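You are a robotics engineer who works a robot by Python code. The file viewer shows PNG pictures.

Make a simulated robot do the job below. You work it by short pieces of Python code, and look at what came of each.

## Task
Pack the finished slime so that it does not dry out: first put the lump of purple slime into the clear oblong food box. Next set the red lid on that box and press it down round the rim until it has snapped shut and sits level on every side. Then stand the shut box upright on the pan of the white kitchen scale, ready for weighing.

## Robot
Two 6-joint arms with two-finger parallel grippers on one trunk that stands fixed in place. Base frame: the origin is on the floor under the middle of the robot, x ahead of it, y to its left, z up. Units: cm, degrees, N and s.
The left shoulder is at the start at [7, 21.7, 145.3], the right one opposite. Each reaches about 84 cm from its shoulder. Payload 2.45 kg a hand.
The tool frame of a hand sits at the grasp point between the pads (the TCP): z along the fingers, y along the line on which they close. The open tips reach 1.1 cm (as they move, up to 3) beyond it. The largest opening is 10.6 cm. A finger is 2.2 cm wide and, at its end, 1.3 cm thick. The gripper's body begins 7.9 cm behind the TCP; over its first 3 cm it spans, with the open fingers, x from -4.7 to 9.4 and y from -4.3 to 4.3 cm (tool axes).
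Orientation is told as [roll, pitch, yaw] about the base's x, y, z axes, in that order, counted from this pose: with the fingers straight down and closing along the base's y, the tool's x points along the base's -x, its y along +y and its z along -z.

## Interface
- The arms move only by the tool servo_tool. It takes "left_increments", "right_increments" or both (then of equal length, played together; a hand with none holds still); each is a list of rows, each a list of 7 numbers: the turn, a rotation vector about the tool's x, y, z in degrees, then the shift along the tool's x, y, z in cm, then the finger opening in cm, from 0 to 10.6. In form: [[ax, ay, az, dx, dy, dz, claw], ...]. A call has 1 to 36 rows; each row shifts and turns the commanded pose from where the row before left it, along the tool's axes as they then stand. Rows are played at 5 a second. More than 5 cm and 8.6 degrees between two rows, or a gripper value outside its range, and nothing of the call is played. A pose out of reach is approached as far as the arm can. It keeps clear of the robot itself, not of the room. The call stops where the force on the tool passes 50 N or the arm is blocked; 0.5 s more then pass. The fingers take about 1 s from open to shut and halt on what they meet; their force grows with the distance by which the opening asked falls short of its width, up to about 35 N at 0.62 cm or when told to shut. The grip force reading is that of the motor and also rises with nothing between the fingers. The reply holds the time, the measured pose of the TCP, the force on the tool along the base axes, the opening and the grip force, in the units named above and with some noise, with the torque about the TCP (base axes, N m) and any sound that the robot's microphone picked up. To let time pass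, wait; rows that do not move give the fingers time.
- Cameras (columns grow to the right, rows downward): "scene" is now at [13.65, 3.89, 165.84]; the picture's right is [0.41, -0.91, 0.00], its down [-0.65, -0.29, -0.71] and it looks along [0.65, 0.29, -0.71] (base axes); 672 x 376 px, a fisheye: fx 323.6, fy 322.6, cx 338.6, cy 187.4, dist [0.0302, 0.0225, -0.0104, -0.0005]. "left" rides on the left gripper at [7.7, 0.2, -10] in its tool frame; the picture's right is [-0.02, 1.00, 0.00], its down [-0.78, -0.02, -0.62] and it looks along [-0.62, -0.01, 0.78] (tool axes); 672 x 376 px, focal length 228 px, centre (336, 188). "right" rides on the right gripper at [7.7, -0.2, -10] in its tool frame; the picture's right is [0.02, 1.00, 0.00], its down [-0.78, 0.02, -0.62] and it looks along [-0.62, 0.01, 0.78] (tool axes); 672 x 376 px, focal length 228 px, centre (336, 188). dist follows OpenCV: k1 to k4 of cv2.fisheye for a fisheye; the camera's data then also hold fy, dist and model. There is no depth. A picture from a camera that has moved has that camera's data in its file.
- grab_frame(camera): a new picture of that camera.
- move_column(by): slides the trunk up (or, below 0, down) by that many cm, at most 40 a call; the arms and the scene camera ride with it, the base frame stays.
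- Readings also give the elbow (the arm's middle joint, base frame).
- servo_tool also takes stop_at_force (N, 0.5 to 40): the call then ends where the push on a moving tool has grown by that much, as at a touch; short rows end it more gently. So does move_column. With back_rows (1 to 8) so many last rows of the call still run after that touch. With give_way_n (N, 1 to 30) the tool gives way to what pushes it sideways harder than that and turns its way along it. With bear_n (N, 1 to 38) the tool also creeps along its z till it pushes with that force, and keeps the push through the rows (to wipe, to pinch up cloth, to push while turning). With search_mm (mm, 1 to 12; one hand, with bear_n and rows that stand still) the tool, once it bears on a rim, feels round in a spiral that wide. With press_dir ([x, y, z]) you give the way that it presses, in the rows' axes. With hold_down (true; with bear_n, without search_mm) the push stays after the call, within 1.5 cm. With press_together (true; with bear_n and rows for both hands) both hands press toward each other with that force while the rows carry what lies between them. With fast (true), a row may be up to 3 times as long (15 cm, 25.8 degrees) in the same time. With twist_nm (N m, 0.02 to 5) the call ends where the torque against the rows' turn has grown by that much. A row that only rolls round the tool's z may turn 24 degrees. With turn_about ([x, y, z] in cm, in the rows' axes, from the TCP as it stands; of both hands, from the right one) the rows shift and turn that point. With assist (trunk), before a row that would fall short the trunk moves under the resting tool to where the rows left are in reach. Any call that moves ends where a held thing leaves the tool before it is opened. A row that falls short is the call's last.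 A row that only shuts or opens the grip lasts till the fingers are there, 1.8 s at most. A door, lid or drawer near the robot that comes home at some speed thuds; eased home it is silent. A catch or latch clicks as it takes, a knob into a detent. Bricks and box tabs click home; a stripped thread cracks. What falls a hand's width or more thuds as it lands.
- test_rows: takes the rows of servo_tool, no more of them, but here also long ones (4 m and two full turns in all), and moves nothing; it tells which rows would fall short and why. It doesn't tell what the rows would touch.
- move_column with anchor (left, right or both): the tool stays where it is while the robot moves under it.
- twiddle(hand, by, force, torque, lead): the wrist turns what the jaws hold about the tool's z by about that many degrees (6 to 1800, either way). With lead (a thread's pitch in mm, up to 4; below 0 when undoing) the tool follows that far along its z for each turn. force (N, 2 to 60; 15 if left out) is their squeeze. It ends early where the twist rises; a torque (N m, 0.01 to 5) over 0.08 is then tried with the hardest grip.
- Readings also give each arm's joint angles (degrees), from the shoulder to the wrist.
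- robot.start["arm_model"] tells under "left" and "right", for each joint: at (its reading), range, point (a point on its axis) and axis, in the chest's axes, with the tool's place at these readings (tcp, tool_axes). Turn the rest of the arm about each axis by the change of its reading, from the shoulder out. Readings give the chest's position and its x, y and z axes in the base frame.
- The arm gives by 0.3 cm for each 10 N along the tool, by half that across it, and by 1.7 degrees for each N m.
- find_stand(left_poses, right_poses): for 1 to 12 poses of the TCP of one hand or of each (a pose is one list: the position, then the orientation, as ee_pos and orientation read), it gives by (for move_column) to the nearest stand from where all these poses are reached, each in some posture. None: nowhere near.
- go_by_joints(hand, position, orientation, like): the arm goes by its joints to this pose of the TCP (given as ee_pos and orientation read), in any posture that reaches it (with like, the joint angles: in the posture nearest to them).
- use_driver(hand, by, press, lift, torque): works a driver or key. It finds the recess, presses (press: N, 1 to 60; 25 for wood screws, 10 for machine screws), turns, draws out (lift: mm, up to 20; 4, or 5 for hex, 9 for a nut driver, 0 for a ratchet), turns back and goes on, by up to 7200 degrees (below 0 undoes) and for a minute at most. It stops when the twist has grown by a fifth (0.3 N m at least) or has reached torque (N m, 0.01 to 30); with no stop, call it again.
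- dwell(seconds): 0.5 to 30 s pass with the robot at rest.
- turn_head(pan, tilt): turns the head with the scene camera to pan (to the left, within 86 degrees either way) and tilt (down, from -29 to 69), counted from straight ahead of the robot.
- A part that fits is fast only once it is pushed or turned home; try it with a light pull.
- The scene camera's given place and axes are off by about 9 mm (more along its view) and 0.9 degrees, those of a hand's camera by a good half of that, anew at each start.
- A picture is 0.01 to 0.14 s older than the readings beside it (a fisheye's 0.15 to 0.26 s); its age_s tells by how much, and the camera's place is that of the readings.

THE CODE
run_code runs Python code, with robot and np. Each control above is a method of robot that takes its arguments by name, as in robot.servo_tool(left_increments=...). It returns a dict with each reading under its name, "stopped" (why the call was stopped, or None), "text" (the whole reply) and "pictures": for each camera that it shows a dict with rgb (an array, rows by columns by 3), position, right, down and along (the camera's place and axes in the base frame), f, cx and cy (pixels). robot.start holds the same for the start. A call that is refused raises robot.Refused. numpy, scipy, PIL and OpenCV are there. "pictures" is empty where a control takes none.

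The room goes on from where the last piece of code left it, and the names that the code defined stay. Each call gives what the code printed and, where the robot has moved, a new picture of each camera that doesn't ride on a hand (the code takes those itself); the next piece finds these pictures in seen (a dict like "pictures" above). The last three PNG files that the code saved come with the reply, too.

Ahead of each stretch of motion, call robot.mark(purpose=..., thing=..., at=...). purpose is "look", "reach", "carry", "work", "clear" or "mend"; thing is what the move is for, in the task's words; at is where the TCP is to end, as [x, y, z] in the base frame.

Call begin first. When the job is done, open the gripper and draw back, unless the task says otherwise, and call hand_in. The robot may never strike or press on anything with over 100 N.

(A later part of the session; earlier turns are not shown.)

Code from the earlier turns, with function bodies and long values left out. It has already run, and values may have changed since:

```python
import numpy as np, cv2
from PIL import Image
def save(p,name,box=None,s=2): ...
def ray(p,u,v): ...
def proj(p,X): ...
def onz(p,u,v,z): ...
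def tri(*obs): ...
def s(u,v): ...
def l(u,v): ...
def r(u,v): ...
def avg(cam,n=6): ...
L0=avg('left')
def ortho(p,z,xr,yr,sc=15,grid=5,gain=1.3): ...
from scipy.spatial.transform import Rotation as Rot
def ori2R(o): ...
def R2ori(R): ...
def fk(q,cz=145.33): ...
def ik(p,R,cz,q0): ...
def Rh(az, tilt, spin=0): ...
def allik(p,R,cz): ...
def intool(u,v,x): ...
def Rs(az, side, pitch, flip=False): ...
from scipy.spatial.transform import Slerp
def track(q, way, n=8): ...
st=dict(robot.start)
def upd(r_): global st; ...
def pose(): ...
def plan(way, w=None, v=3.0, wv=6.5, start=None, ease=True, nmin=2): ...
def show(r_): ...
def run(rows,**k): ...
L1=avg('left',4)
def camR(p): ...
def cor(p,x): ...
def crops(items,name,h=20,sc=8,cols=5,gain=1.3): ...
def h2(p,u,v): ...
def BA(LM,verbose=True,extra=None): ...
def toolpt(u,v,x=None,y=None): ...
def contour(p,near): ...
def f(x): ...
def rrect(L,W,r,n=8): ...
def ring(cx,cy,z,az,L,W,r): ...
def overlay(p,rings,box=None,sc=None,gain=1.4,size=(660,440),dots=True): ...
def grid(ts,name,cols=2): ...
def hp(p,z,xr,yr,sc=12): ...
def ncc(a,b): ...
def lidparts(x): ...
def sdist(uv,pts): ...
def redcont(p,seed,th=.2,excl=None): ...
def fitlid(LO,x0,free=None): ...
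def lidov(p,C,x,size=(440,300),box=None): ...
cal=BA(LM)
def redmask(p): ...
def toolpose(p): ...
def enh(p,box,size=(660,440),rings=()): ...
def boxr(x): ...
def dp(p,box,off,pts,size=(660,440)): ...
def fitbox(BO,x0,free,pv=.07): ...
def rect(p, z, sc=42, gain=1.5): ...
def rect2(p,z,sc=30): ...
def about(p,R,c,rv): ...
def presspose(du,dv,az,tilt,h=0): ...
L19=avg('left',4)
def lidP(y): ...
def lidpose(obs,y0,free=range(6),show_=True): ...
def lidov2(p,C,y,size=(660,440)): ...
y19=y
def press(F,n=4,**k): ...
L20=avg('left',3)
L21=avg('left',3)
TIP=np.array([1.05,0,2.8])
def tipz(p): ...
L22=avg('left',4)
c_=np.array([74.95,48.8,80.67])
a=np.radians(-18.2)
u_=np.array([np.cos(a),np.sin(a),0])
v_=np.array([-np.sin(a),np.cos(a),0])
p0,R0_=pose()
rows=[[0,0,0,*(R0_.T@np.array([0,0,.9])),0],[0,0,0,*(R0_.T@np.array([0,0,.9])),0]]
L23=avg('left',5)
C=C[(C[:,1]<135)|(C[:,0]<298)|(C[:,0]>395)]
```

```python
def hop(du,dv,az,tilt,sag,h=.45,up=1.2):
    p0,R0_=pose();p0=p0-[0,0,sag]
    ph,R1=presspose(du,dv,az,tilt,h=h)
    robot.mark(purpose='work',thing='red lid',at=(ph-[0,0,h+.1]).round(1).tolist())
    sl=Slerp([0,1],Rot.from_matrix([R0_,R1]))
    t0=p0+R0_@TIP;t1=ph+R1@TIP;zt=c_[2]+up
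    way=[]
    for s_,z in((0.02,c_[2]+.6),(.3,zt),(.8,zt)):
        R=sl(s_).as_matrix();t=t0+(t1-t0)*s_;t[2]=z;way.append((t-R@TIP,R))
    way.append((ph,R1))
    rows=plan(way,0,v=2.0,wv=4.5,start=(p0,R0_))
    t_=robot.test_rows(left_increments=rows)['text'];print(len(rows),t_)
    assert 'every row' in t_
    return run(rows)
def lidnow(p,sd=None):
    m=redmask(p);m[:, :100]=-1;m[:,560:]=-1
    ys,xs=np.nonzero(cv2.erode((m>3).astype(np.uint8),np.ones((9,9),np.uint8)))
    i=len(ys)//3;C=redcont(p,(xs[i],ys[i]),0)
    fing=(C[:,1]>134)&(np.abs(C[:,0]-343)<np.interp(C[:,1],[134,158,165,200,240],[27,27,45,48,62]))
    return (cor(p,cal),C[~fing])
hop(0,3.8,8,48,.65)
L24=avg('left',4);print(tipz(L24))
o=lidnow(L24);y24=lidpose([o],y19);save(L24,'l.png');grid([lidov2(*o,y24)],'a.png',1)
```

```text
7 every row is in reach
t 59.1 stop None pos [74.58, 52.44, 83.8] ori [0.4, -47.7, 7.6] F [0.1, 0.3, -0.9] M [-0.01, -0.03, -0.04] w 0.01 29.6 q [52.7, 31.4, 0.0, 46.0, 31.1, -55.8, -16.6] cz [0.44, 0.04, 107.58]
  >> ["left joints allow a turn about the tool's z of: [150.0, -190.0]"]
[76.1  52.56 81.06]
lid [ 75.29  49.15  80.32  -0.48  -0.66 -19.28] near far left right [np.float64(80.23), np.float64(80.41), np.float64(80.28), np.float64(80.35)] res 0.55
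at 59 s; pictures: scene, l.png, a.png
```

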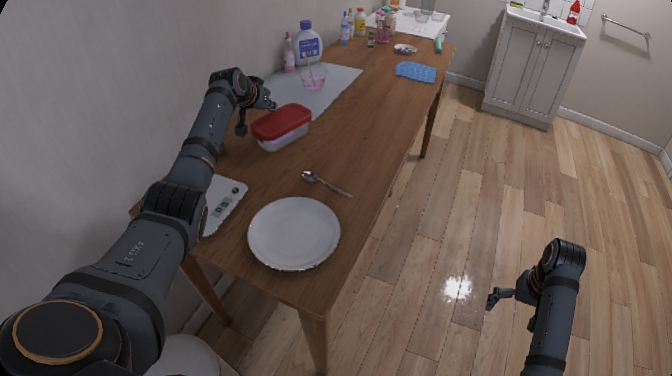

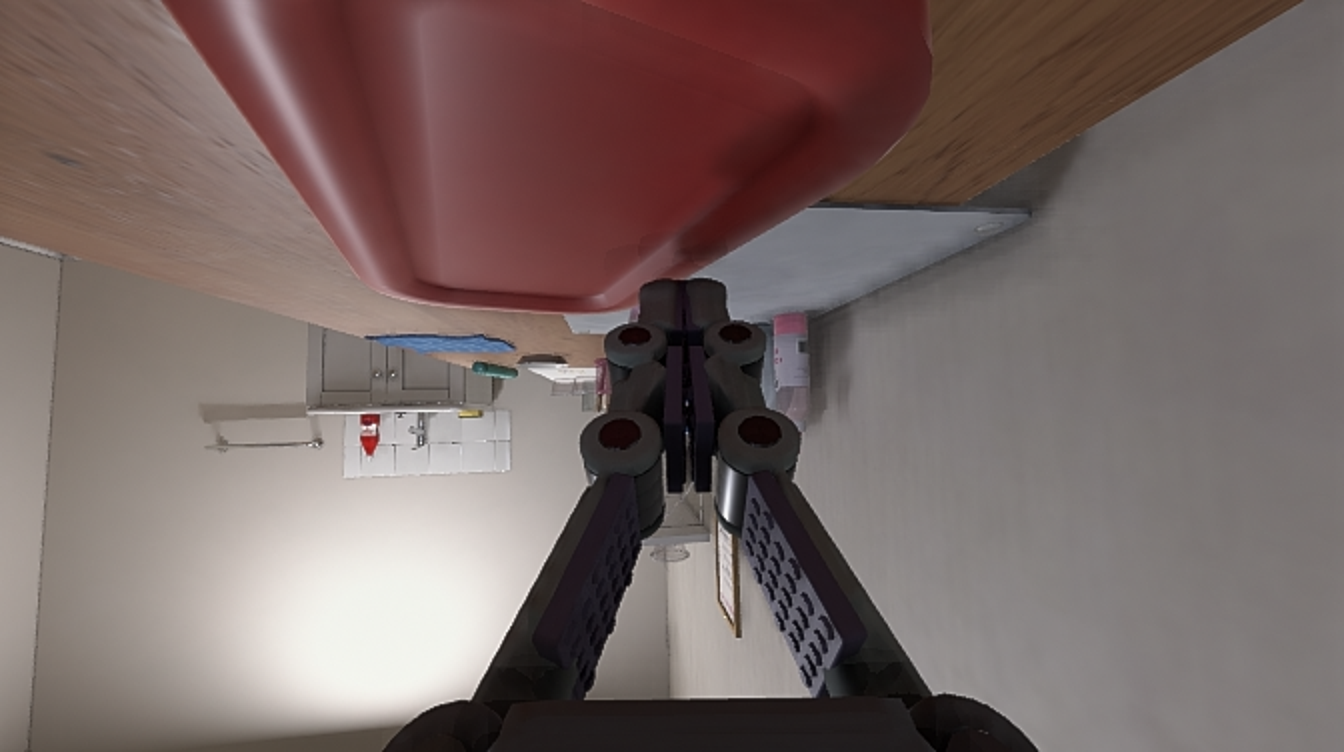

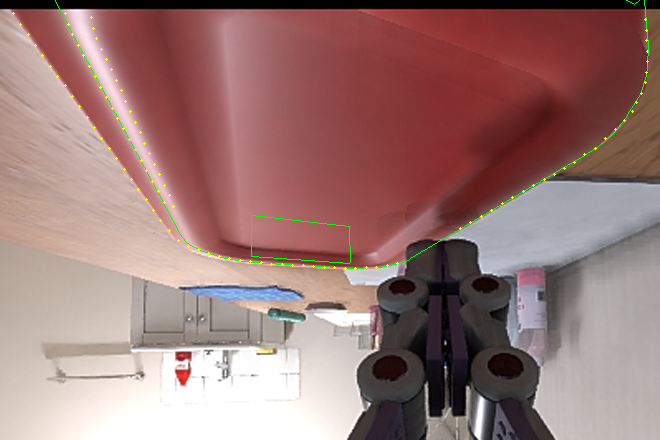

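```python
r_=press(33,n=7)
L25=avg('left',4);print(tipz(L25));save(L25,'l.png')
```

```text
t 60.8 stop None pos [74.72, 52.32, 83.22] ori [1.7, -50.3, 6.7] F [-1.8, 4.7, 32.5] M [0.34, -0.43, 0.01] w 0.01 29.7 q [51.6, 31.1, 0.0, 44.7, 31.9, -51.4, -17.9] cz [-0.2, -0.22, 107.58]
  >> ["left joints allow a turn about the tool's z of: [150.0, -190.0]"]
[76.09 52.73 80.69]
at 61 s; pictures: scene, l.png
```

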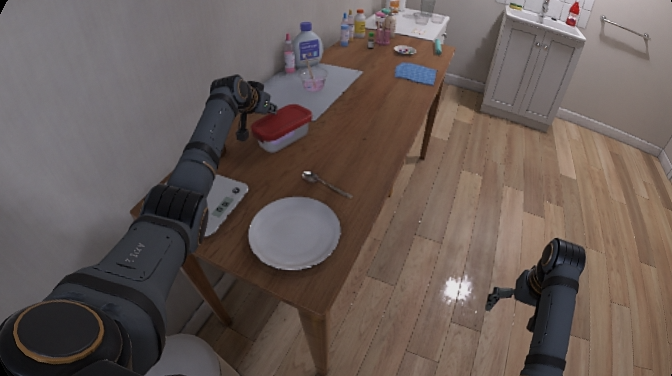

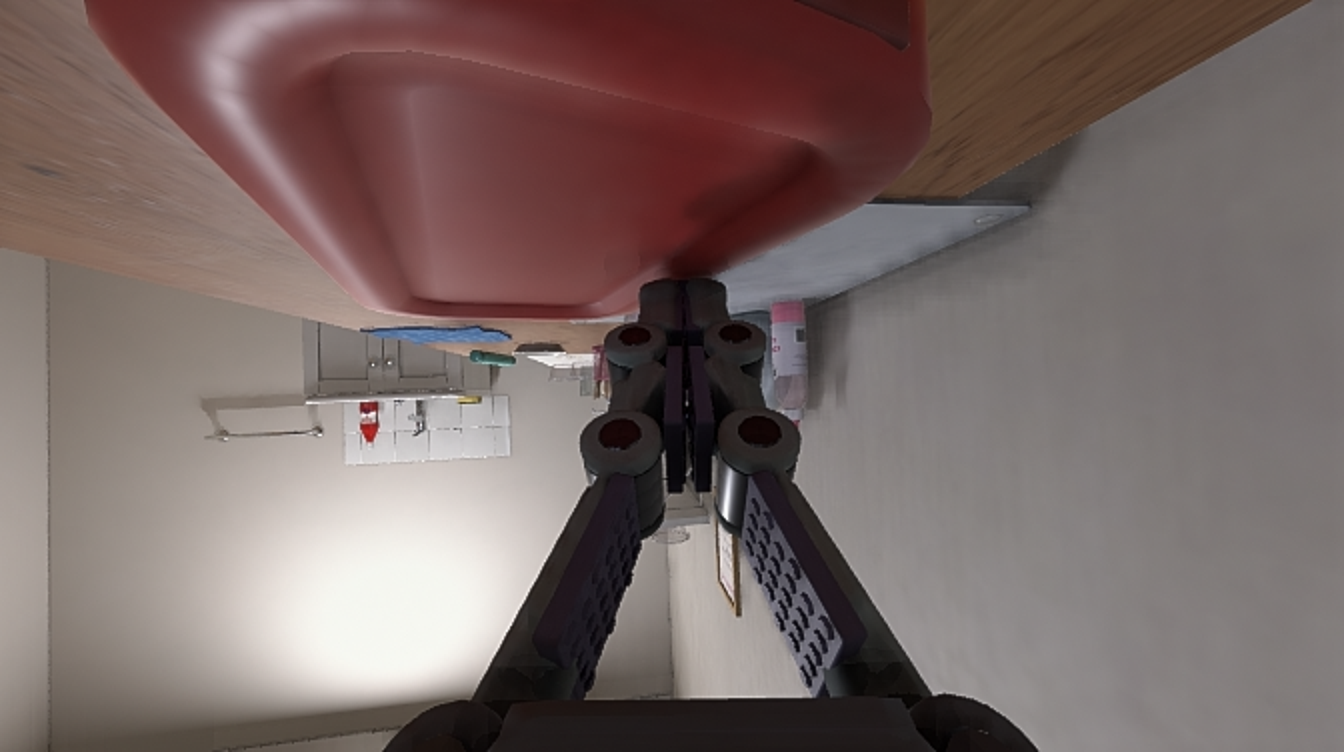

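```python
def hop2(Lh,depth,du,dv,az,tilt,h=.55,up=1.2):
    p0,R0_=toolpose(Lh);p0=p0-[0,0,depth]
    ph,R1=presspose(du,dv,az,tilt,h=h)
    robot.mark(purpose='work',thing='red lid',at=(ph-[0,0,h]).round(1).tolist())
    sl=Slerp([0,1],Rot.from_matrix([R0_,R1]))
    t0=p0+R0_@TIP;t1=ph+R1@TIP;zt=c_[2]+up
    way=[]
    for s_,z in((0.0,c_[2]+.6),(.3,zt),(.8,zt)):
        R=sl(s_).as_matrix();t=t0+(t1-t0)*s_;t[2]=z;way.append((t-R@TIP,R))
    way.append((ph,R1))
    rows=plan(way,0,v=2.0,wv=4.5,start=(p0,R0_))
    t_=robot.test_rows(left_increments=rows)['text'];print(len(rows),t_)
    assert 'every row' in t_
    return run(rows)
p,R=presspose(7.4,0,23,55,h=-3);print(ik(p,R,107.5,[55,25,0,40,20,-50,-10]))
hop2(L24,3.0,7.4,0,23,55)
L26=avg('left',4);print(tipz(L26));save(L26,'l.png')
```

```text
(array([ 59.48078228,  16.88313148,   0.        ,  29.18653619,
        -3.24955901, -35.6207672 ,  14.37738313]), np.float64(4.2400026675195315e-12))
9 every row is in reach
t 63.0 stop None pos [80.48, 45.72, 83.93] ori [-0.4, -54.9, 23.5] F [0.2, 0.4, 0.9] M [-0.02, 0.0, -0.02] w 0.01 29.5 q [57.2, 17.7, 0.0, 40.7, -1.4, -44.8, 13.6] cz [0.37, 0.06, 107.61]
  >> ["left joints allow a turn about the tool's z of: [180.0, -160.0]"]
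[81.99 46.26 81.58]
at 63 s; pictures: scene, l.png
```

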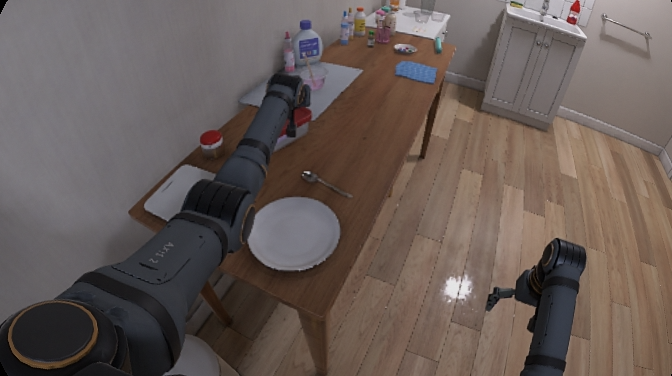

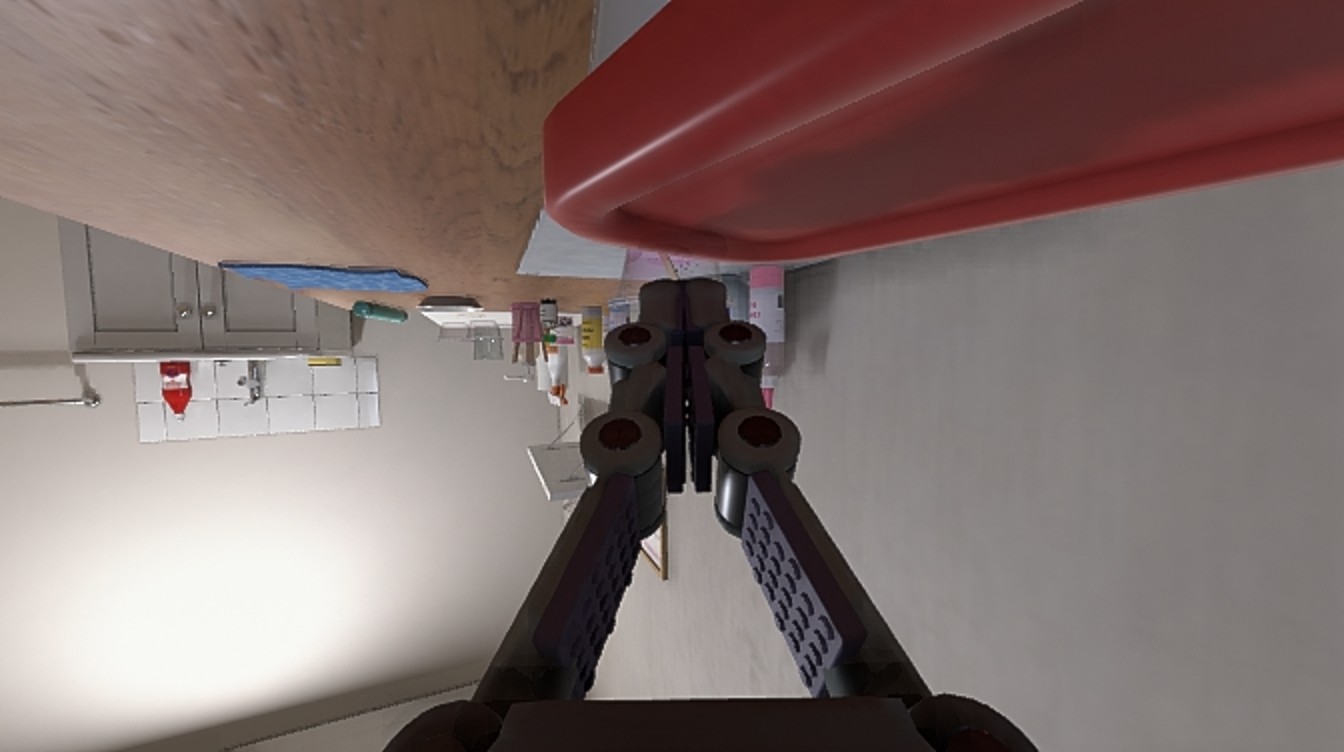

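```python
r_=press(35,n=8)
L27=avg('left',4);print(tipz(L27));save(L27,'l.png')
```

```text
t 64.9 stop None pos [80.75, 45.51, 83.03] ori [-1.3, -58.1, 23.9] F [3.0, 0.4, 32.8] M [0.2, -0.65, -0.01] w 0.01 28.9 q [57.4, 17.1, 0.0, 35.8, -3.0, -37.3, 15.2] cz [-0.13, -0.23, 107.6]
  >> ["left joints allow a turn about the tool's z of: [180.0, -150.0]"]
[82.47 46.25 80.6 ]
at 65 s; pictures: scene, l.png
```

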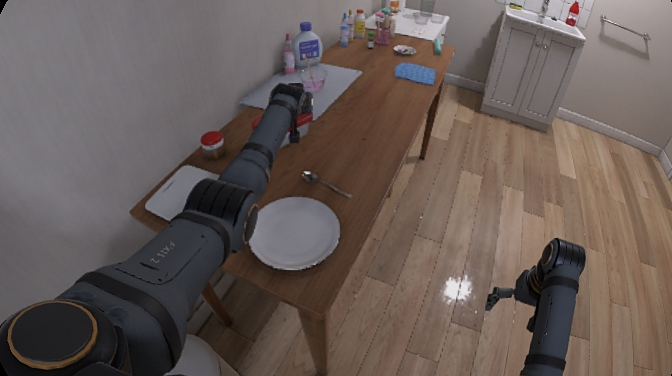

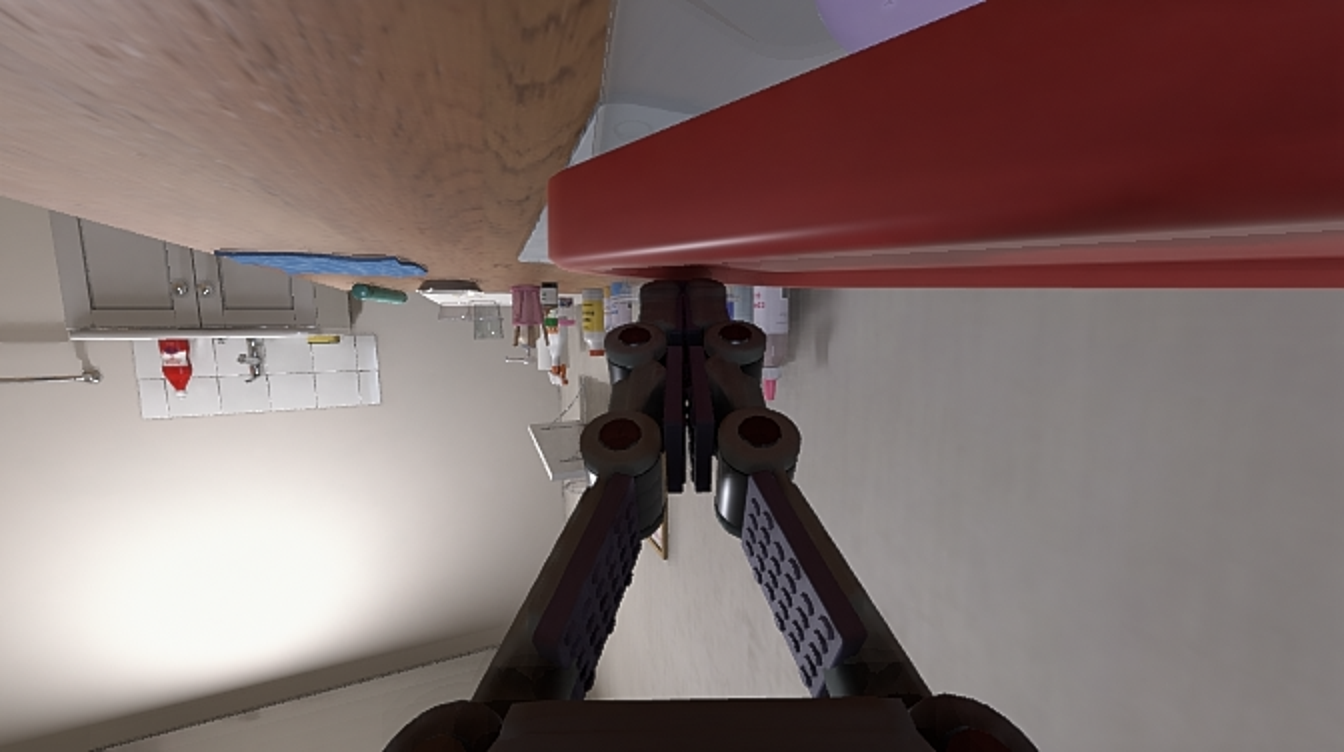

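```python
hop2(L26,3.4,0,-3.8,10,46)
L28=avg('left',4);print(tipz(L28));save(L28,'k.png')
t=tipz(L28)-c_;print(t@u_,t@v_)
if abs(t@v_+3.8)<.5 and t[2]>0.1:
    r_=press(33,n=7)
    L29=avg('left',4);print(tipz(L29));save(L29,'l.png')
```

```text
8 every row is in reach
t 66.9 stop None pos [72.38, 45.05, 83.71] ori [-0.1, -46.3, 10.1] F [-0.8, 0.6, -0.4] M [0.0, 0.01, -0.01] w 0.01 29.1 q [40.9, 27.8, 0.0, 68.9, 22.6, -65.3, -0.4] cz [0.29, 0.01, 107.48]
  >> ["left joints allow a turn about the tool's z of: [170.0, -170.0]"]
[73.72 45.44 81.03]
-0.11902029717422515 -3.576078042892879
t 68.5 stop None pos [72.29, 44.67, 83.33] ori [-0.1, -48.3, 10.0] F [-5.0, -1.8, 31.8] M [-0.11, -0.35, 0.01] w 0.01 29.0 q [39.4, 27.6, 0.0, 68.6, 22.9, -61.9, -0.4] cz [-0.22, -0.26, 107.58]
  >> ["left joints allow a turn about the tool's z of: [170.0, -170.0]"]
[73.61 45.06 80.58]
at 69 s; pictures: scene, k.png, l.png
```

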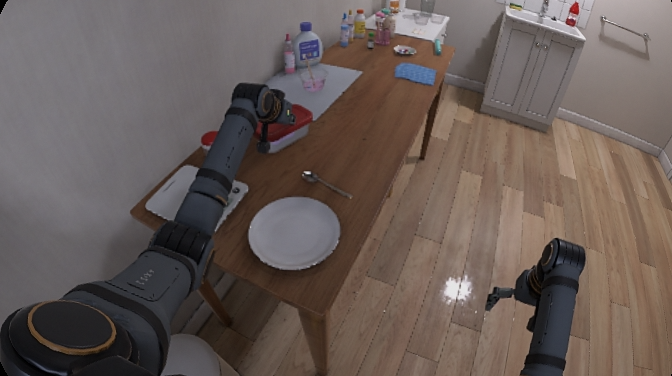

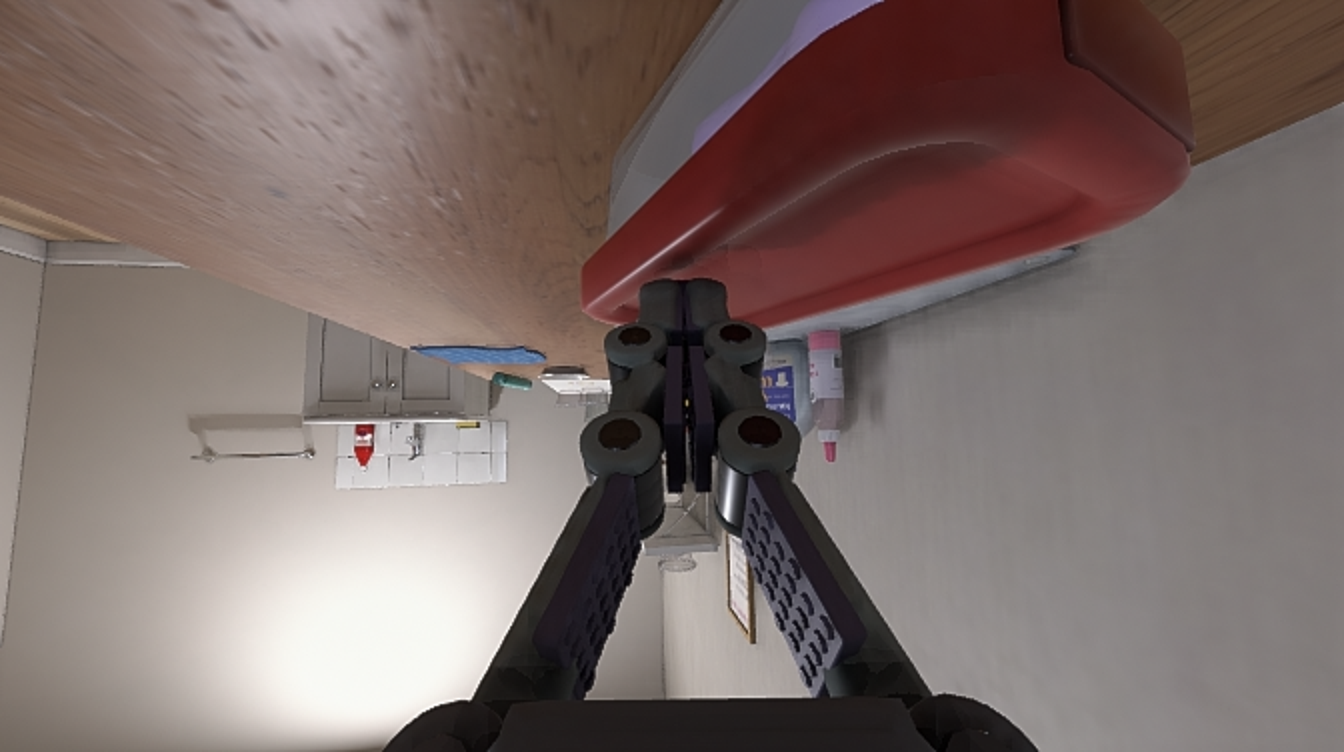

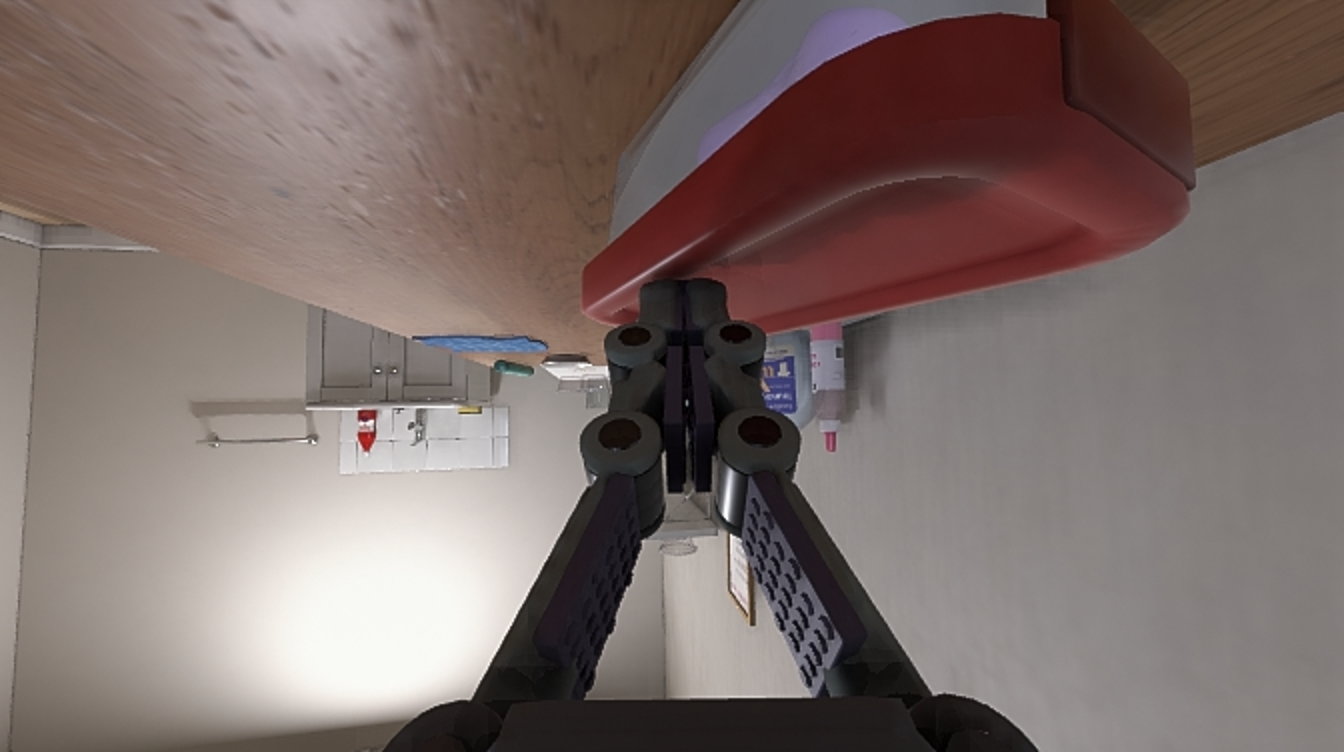

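```python
p0,R0_=toolpose(L28);p0=p0-[0,0,2.6]
Rf=Rh(-18.3,40,0)
pe=np.array([69.8,50.45,83.4])
robot.mark(purpose='reach',thing='shut box',at=[71.3,49.9,80.1])
sl=Slerp([0,1],Rot.from_matrix([R0_,Rf]))
way=[(p0+[0,0,3.3],R0_),(np.array([71.0,47.8,85.0]),sl(.55).as_matrix()),(pe,Rf)]
rows=plan(way,10.6,v=1.7,wv=4.5,start=(p0,R0_))
for i in range(3): rows[i][6]=0
t_=robot.test_rows(left_increments=rows)['text'];print(len(rows),t_)
run(rows)
L30=avg('left',6);print(toolpose(L30)[0].round(2),R2ori(toolpose(L30)[1]).round(2))
o=(cor(L30,cal),redcont(L30,(340,140),0));y30=lidpose([o],y19)
grid([lidov2(*o,y30),enh(L30,(230,0,460,200)),enh(L19,(230,0,460,200))],'a.png')
```

```text
11 every row is in reach
t 71.1 stop None pos [69.92, 50.37, 83.3] ori [-0.3, -40.1, -18.3] F [-0.6, -0.4, 0.4] M [-0.01, 0.01, -0.03] w 10.54 0.0 q [54.1, 36.8, 0.0, 43.5, 49.6, -73.7, -45.9] cz [0.3, 0.22, 107.39]
  >> ["left joints allow a turn about the tool's z of: [120.0, -210.0]"]
[69.88 50.37 83.24] [ -0.36 -40.14 -18.35]
lid [ 7.490e+01  4.864e+01  8.041e+01 -1.000e-01  8.000e-02 -1.944e+01] near far left right [np.float64(80.42), np.float64(80.4), np.float64(80.4), np.float64(80.42)] res 0.2
at 71 s; pictures: scene, a.png
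```

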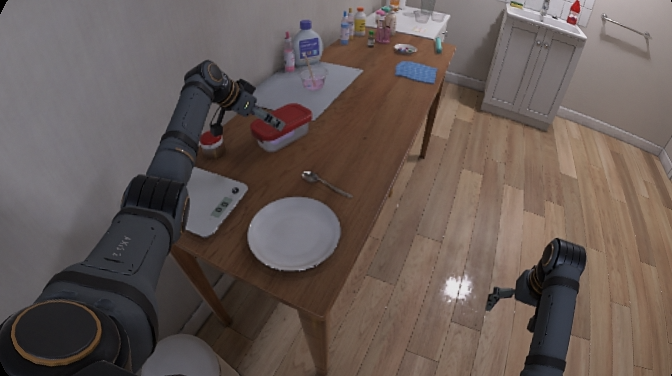

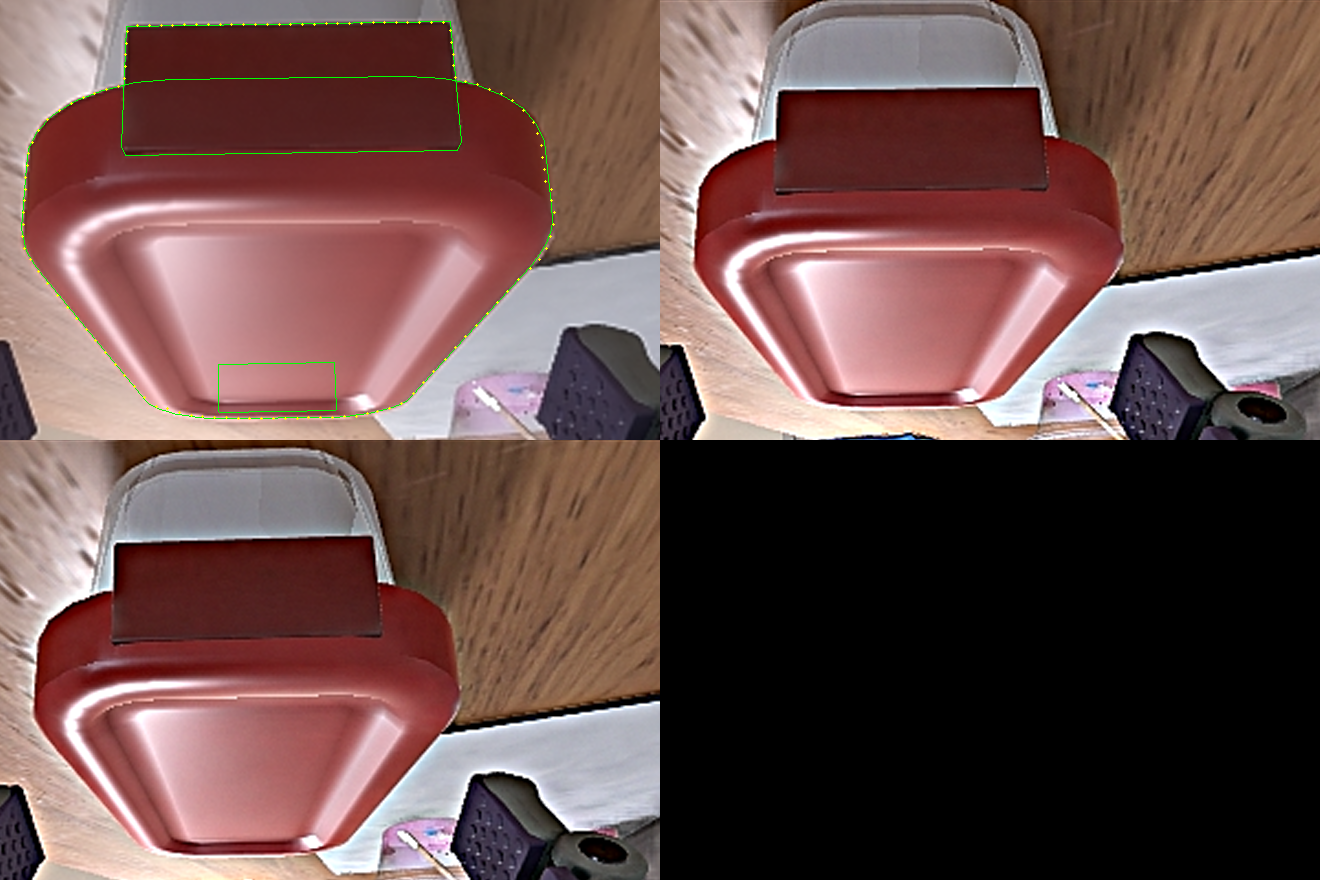

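```python
Image.fromarray(np.hstack([ortho(cor(p,cal),75.6,(32,66),(40,72),16,grid=2,gain=1.2) for p in(L0,L1)])).save('a.png')
q0=st['left_joint angles']
Rf=Rh(-19.4,41,0);a=np.radians(-19.4);u_=np.array([np.cos(a),np.sin(a),0]);v_=np.array([-np.sin(a),np.cos(a),0])
pg=np.array([y30[0],y30[1],79.9])-3.85*u_
for cz in(107.4,114,120):
  for az in(45,60,70,80,90):
    b=np.radians(az);pe=np.array([44.8,57.3,81.7])-3.85*np.array([np.cos(b),np.sin(b),0])
    res=track(q0,[(pg,Rf,107.4),(pg+[-1,0,4.5+cz-107.4],Rf,cz),(pe+[0,0,3.5],Rh(az,41,0),cz),(pe,Rh(az,41,0),cz)],6)
    print(cz,az,res[0],res[1][1:],res[2])
```

```text
107.4 45 5.52 [[-11, 90, 0, 115, 45, -84, 81], [-18, 90, 0, 115, 40, -78, 86]] [[10.0, 51.0, 107.0], [39.0, 41.0, 97.0]]
107.4 60 2.64 [[-11, 90, 0, 116, 44, -87, 94], [-17, 90, 0, 116, 40, -82, 98]] [[10.0, 51.0, 107.0], [39.0, 40.0, 98.0]]
107.4 70 0.69 [[-10, 90, 0, 116, 45, -89, 101], [-16, 90, 0, 116, 42, -84, 105]] [[10.0, 51.0, 107.0], [39.0, 40.0, 98.0]]
107.4 80 0.0 [[6, 62, 0, 112, 23, -109, 87], [3, 58, 0, 111, 18, -106, 87]] [[11.0, 47.0, 92.0], [42.0, 39.0, 98.0]]
107.4 90 0.72 [[13, 51, 0, 107, 11, -115, 84], [12, 45, 0, 104, 4, -114, 83]] [[14.0, 43.0, 88.0], [45.0, 39.0, 98.0]]
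114 45 4.33 [[-24, 90, 0, 114, 35, -72, 91], [-31, 90, 0, 113, 30, -65, 96]] [[10.0, 51.0, 113.0], [36.0, 42.0, 97.0]]
114 60 1.5 [[-23, 90, 0, 115, 37, -76, 102], [-29, 90, 0, 114, 33, -70, 105]] [[10.0, 51.0, 113.0], [36.0, 41.0, 98.0]]
114 70 0.0 [[-13, 74, 0, 114, 30, -88, 96], [-11, 63, 0, 111, 20, -88, 90]] [[7.0, 48.0, 100.0], [39.0, 40.0, 98.0]]
114 80 0.0 [[1, 54, 0, 109, 13, -103, 86], [0, 48, 0, 106, 8, -99, 85]] [[10.0, 44.0, 94.0], [42.0, 39.0, 98.0]]
114 90 0.0 [[10, 43, 0, 102, 2, -110, 84], [8, 40, 0, 99, -2, -105, 84]] [[13.0, 41.0, 92.0], [45.0, 39.0, 98.0]]
120 45 2.42 [[-35, 90, 0, 111, 26, -60, 100], [-41, 90, 0, 109, 21, -52, 105]] [[9.0, 51.0, 118.0], [33.0, 44.0, 98.0]]
120 60 0.0 [[-26, 78, 0, 112, 26, -71, 98], [-20, 62, 0, 108, 15, -73, 87]] [[5.0, 48.0, 106.0], [36.0, 42.0, 98.0]]
120 70 0.0 [[-10, 56, 0, 108, 14, -87, 86], [-10, 49, 0, 104, 7, -84, 83]] [[7.0, 44.0, 100.0], [39.0, 40.0, 98.0]]
120 80 0.0 [[-1, 45, 0, 103, 4, -96, 84], [-2, 40, 0, 99, 0, -91, 83]] [[9.0, 41.0, 97.0], [42.0, 39.0, 98.0]]
120 90 0.0 [[7, 37, 0, 97, -4, -102, 85], [6, 34, 0, 93, -7, -97, 86]] [[13.0, 38.0, 96.0], [45.0, 39.0, 98.0]]
at 71 s; pictures: a.png
```

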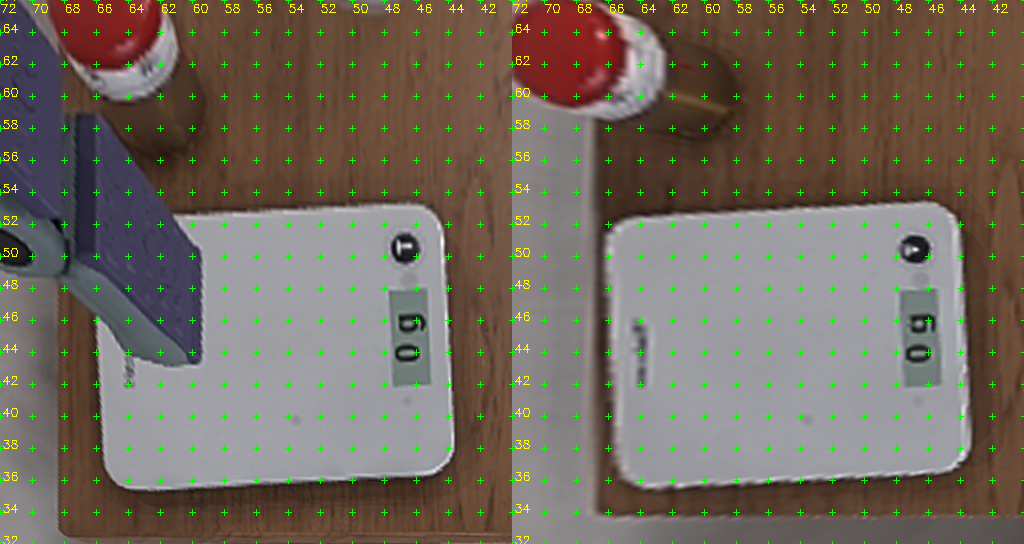

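```python
p0,R0_=toolpose(L30)
robot.mark(purpose='reach',thing='shut box',at=pg.round(1).tolist())
rows=plan([(pg+[0,0,1.7]-.9*u_,Rf),(pg,Rf)],10.6,v=.9,start=(p0,R0_),ease=False)
t_=robot.test_rows(left_increments=rows)['text'];print(len(rows),t_)
r_=run(rows,stop_at_force=6)
if not r_['stopped']:
    run([[0,0,0,0,0,0,9.15],[0,0,0,0,0,0,9.15]])
    L31=avg('left',4);print(toolpose(L31)[0].round(2))
    robot.mark(purpose='carry',thing='shut box',at=[44.0,52.9,81.7])
    p,R=pose();d=R.T@np.array([0,0,.6])
    run([[0,0,0,*d,9.15]]*2)
    L32=avg('left',4);print(toolpose(L32)[0].round(2))
    grid([enh(p,(200,0,500,230)) for p in(L31,L32)],'a.png')
```

```text
5 every row is in reach
t 73.2 stop None pos [71.25, 49.68, 79.9] ori [0.3, -40.6, -19.3] F [0.2, 0.5, 0.7] M [-0.03, 0.02, 0.03] w 10.54 0.0 q [57.3, 33.9, 0.0, 33.2, 48.6, -67.5, -52.1] cz [0.31, 0.21, 107.39]
  >> ["left joints allow a turn about the tool's z of: [120.0, -220.0]"]
t 74.1 stop None pos [71.26, 49.81, 79.97] ori [0.2, -40.6, -19.3] F [-0.3, 1.3, 1.5] M [0.02, 0.01, 0.02] w 9.74 29.0 q [57.9, 33.9, 0.0, 32.4, 48.5, -67.5, -52.5] cz [0.27, 0.2, 107.4]
  >> ["left joints allow a turn about the tool's z of: [120.0, -220.0]"]
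[71.15 49.77 80.02]
t 75.8 stop None pos [71.27, 49.78, 81.11] ori [0.1, -40.5, -19.2] F [-0.1, -0.5, -1.3] M [0.04, 0.05, 0.02] w 9.74 29.2 q [57.6, 34.3, 0.0, 35.1, 48.1, -69.4, -50.7] cz [0.34, 0.22, 107.39]
  >> ["left joints allow a turn about the tool's z of: [120.0, -220.0]"]
[71.19 49.86 81.23]
at 76 s; pictures: scene, a.png
```

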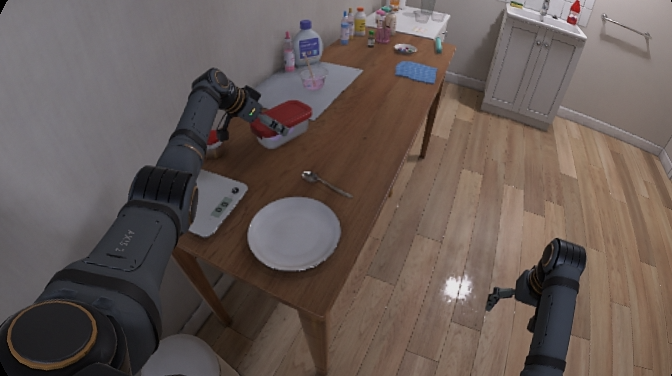

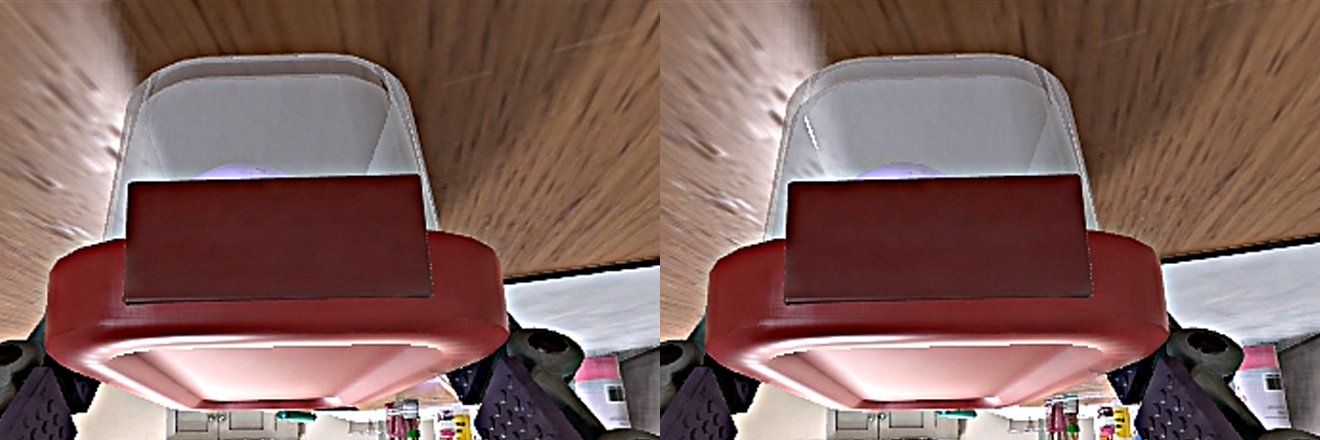

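```python
show(upd(robot.move_column(by=7)))
p0,R0_=pose()
azf=85;b=np.radians(azf);uf=np.array([np.cos(b),np.sin(b),0]);Rs_=Rh(azf,40.6,0)
pe=np.array([44.4,56.6,83.0])-3.9*uf
way=[([62,47.5,88.0],Rh(18,40.6,0)),([51.5,49.5,86.6],Rh(60,40.6,0)),(pe+[.5,-.3,1.6],Rh(82,40.6,0)),(pe,Rs_)]
rows=plan(way,9.15,v=2.8,wv=6.0)
t_=robot.test_rows(left_increments=rows+plan([(pe-[0,0,1.8],Rs_)],9.15,start=(pe,Rs_)))['text'];print(len(rows),t_)
print(track(st['left_joint angles'],[(p0,R0_,114.4)]+[(np.array(p),R,114.4) for p,R in way],4))
if 'every row' in t_:
    run(rows)
    L33=avg('left',4);print(toolpose(L33)[0].round(2),R2ori(toolpose(L33)[1]).round(1));save(L33,'l.png')
```

```text
t 77.3 stop None pos [71.26, 49.84, 88.05] ori [0.1, -40.5, -19.2] F [-0.2, -0.9, -0.6] M [0.04, 0.07, -0.01] w 9.74 29.9 q [57.4, 34.3, 0.0, 35.2, 48.2, -69.4, -50.6] cz [0.47, 0.18, 114.4]
20 every row is in reach
(np.float64(0.0), [[21, 42, 0, 91, 29, -73, 18], [10, 41, 0, 106, 6, -95, 62], [4, 47, 0, 107, 7, -105, 83], [4, 45, 0, 105, 4, -105, 85]], [[11.0, 43.0, 94.0], [43.0, 39.0, 99.0]])
t 82.1 stop None pos [43.94, 52.76, 83.19] ori [-0.5, -40.3, 85.5] F [0.8, -0.2, -0.8] M [-0.07, 0.02, 0.0] w 9.74 29.8 q [2.3, 46.6, 0.0, 106.7, 6.6, -104.7, 87.1] cz [0.37, 0.11, 114.49]
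  >> ["left joints allow a turn about the tool's z of: [250.0, -80.0]"]
[43.88 52.85 83.2 ] [ -0.6 -40.4  85.5]
at 82 s; pictures: scene, l.png
```

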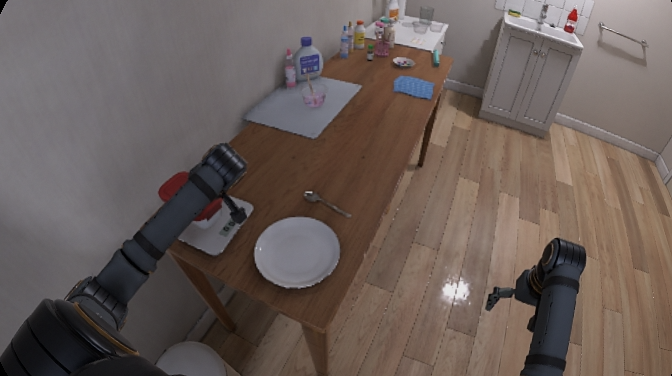

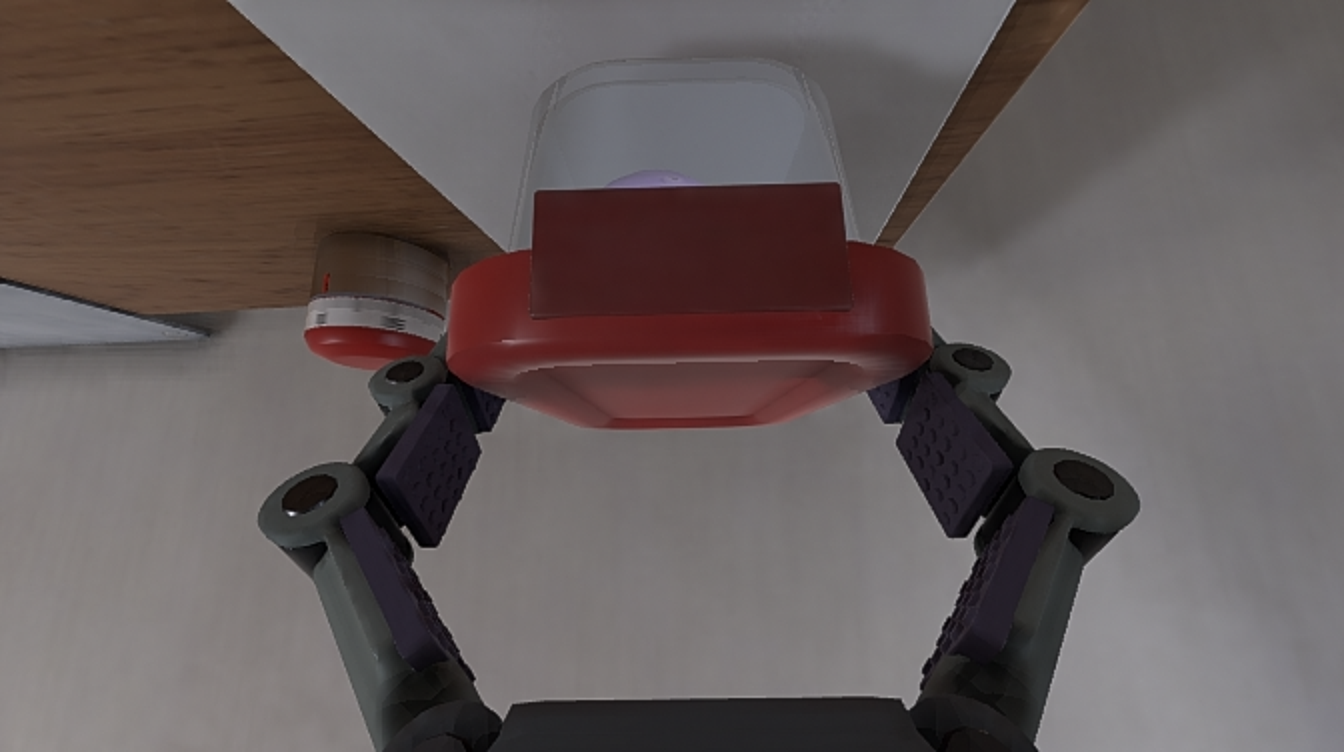

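```python
p0,R0_=toolpose(L33)
Rs2=Rh(85.5,40.6,0)
rows=plan([([44.0,52.8,82.3],Rs2)],9.15,v=.5,start=(p0,R0_),ease=False)+plan([([44.0,52.8,81.2],Rs2)],9.15,v=.16,start=(np.array([44.0,52.8,82.3]),Rs2),ease=False)
r_=run(rows,stop_at_force=3)
L34=avg('left',4);print(toolpose(L34)[0].round(2),R2ori(toolpose(L34)[1]).round(1))
S34=avg('scene',4)
grid([enh(L34,(150,0,520,230)),overlay(S34,[],box=(150,150,290,270))],'a.png')
```

```text
t 83.9 stop stopped in row 7 (left hand): the force on the tool changed by as much as was asked; the commanded pose now lies on the row's line, as far along as the tool got pos [44.14, 52.6, 81.85] ori [0.3, -40.9, 85.4] F [-0.1, -0.1, -2.3] M [-0.07, 0.0, 0.02] w 9.74 29.7 q [3.0, 42.8, 0.0, 104.6, 2.1, -104.0, 85.2] cz [0.38, 0.11, 114.48]
  >> ["left joints allow a turn about the tool's z of: [250.0, -80.0]", "stopped in row 7 (left hand): the force on the tool changed by as much as was asked; the commanded pose now lies on the row's line, as far along as the tool got"]
[44.15 52.72 81.7 ] [  0.2 -40.8  85.3]
at 84 s; pictures: scene, a.png
```

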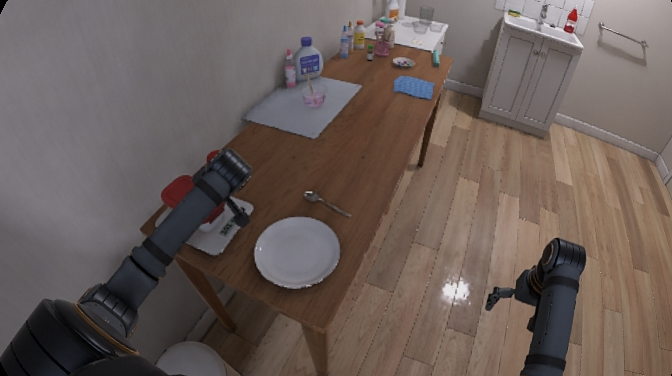

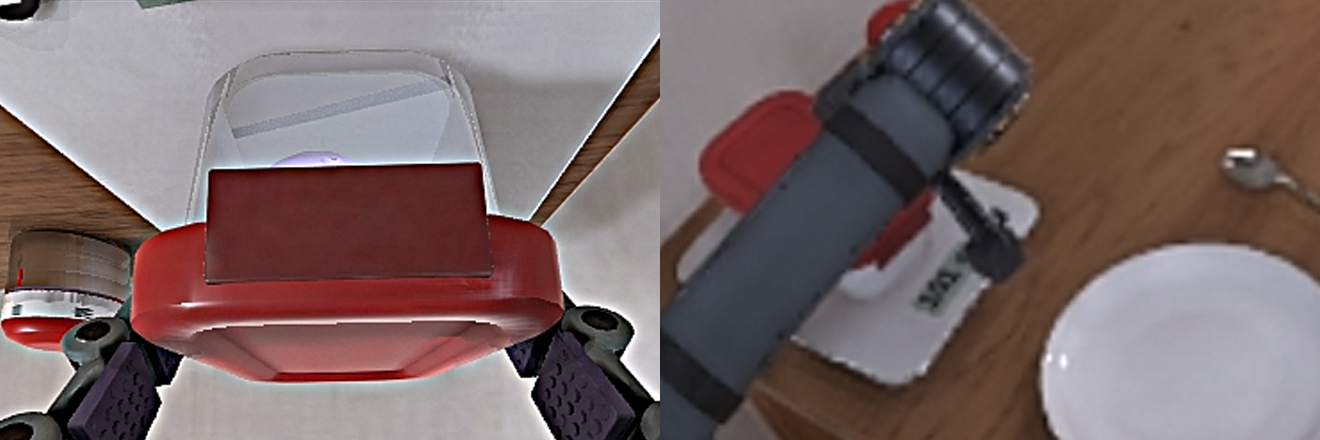

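```python
p0,R0_=toolpose(L34)
pe=np.array([44.5,43.5,90.5])
robot.mark(purpose='clear',thing='shut box',at=pe.tolist())
rows=[[0,0,0,0,0,0,10.6]]+plan([(p0+[0,0,2.8]-1.5*uf,R0_),(pe,Rh(72,38,0))],10.6,v=2.2,start=(p0,R0_))
t_=robot.test_rows(left_increments=rows)['text'];print(len(rows),t_)
if 'every row' in t_:
    run(rows)
    L35=avg('left',6);S35=avg('scene',6);save(L35,'l.png')
    grid([overlay(S35,[],box=(130,130,290,270)),overlay(S35,[],box=(130,20,470,300))],'a.png')
```

```text
9 left hand would fall short: row 7, 8 (row 7: joint 5 at its end (1 is at the shoulder); short by 1.0 cm and 1.0 degrees; another posture of the arm reaches the last pose; with assist the robot looks for a place from which the rows are in reach)
at 84 s; pictures: scene
```

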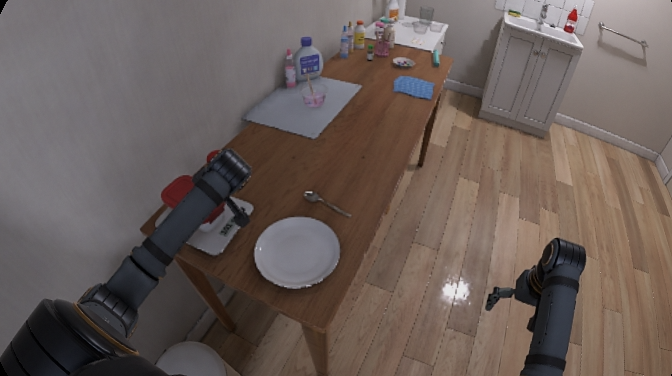

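```python
pe=np.array([45.5,42.5,89.5])
robot.mark(purpose='clear',thing='shut box',at=pe.tolist())
rows=[[0,0,0,0,0,0,10.6]]+plan([(p0+[0,0,2.8]-1.5*uf,R0_),(pe,Rh(62,42,0))],10.6,v=2.2,wv=5,start=(p0,R0_))
t_=robot.test_rows(left_increments=rows)['text'];print(len(rows),t_)
if 'every row' in t_:
    run(rows)
    L35=avg('left',6);S35=avg('scene',6);save(L35,'l.png')
    grid([overlay(S35,[],box=(130,130,290,270)),overlay(S35,[],box=(130,20,470,300))],'a.png')
```

```text
10 every row is in reach
t 87.4 stop None pos [45.54, 42.37, 89.64] ori [-0.1, -42.2, 62.1] F [-0.3, -0.1, -0.6] M [0.0, 0.01, 0.01] w 10.61 0.0 q [3.7, 36.0, 0.0, 126.0, -2.1, -110.5, 65.0] cz [0.36, 0.01, 114.33]
  >> ["left joints allow a turn about the tool's z of: [230.0, -100.0]"]
at 87 s; pictures: scene, l.png, a.png
```

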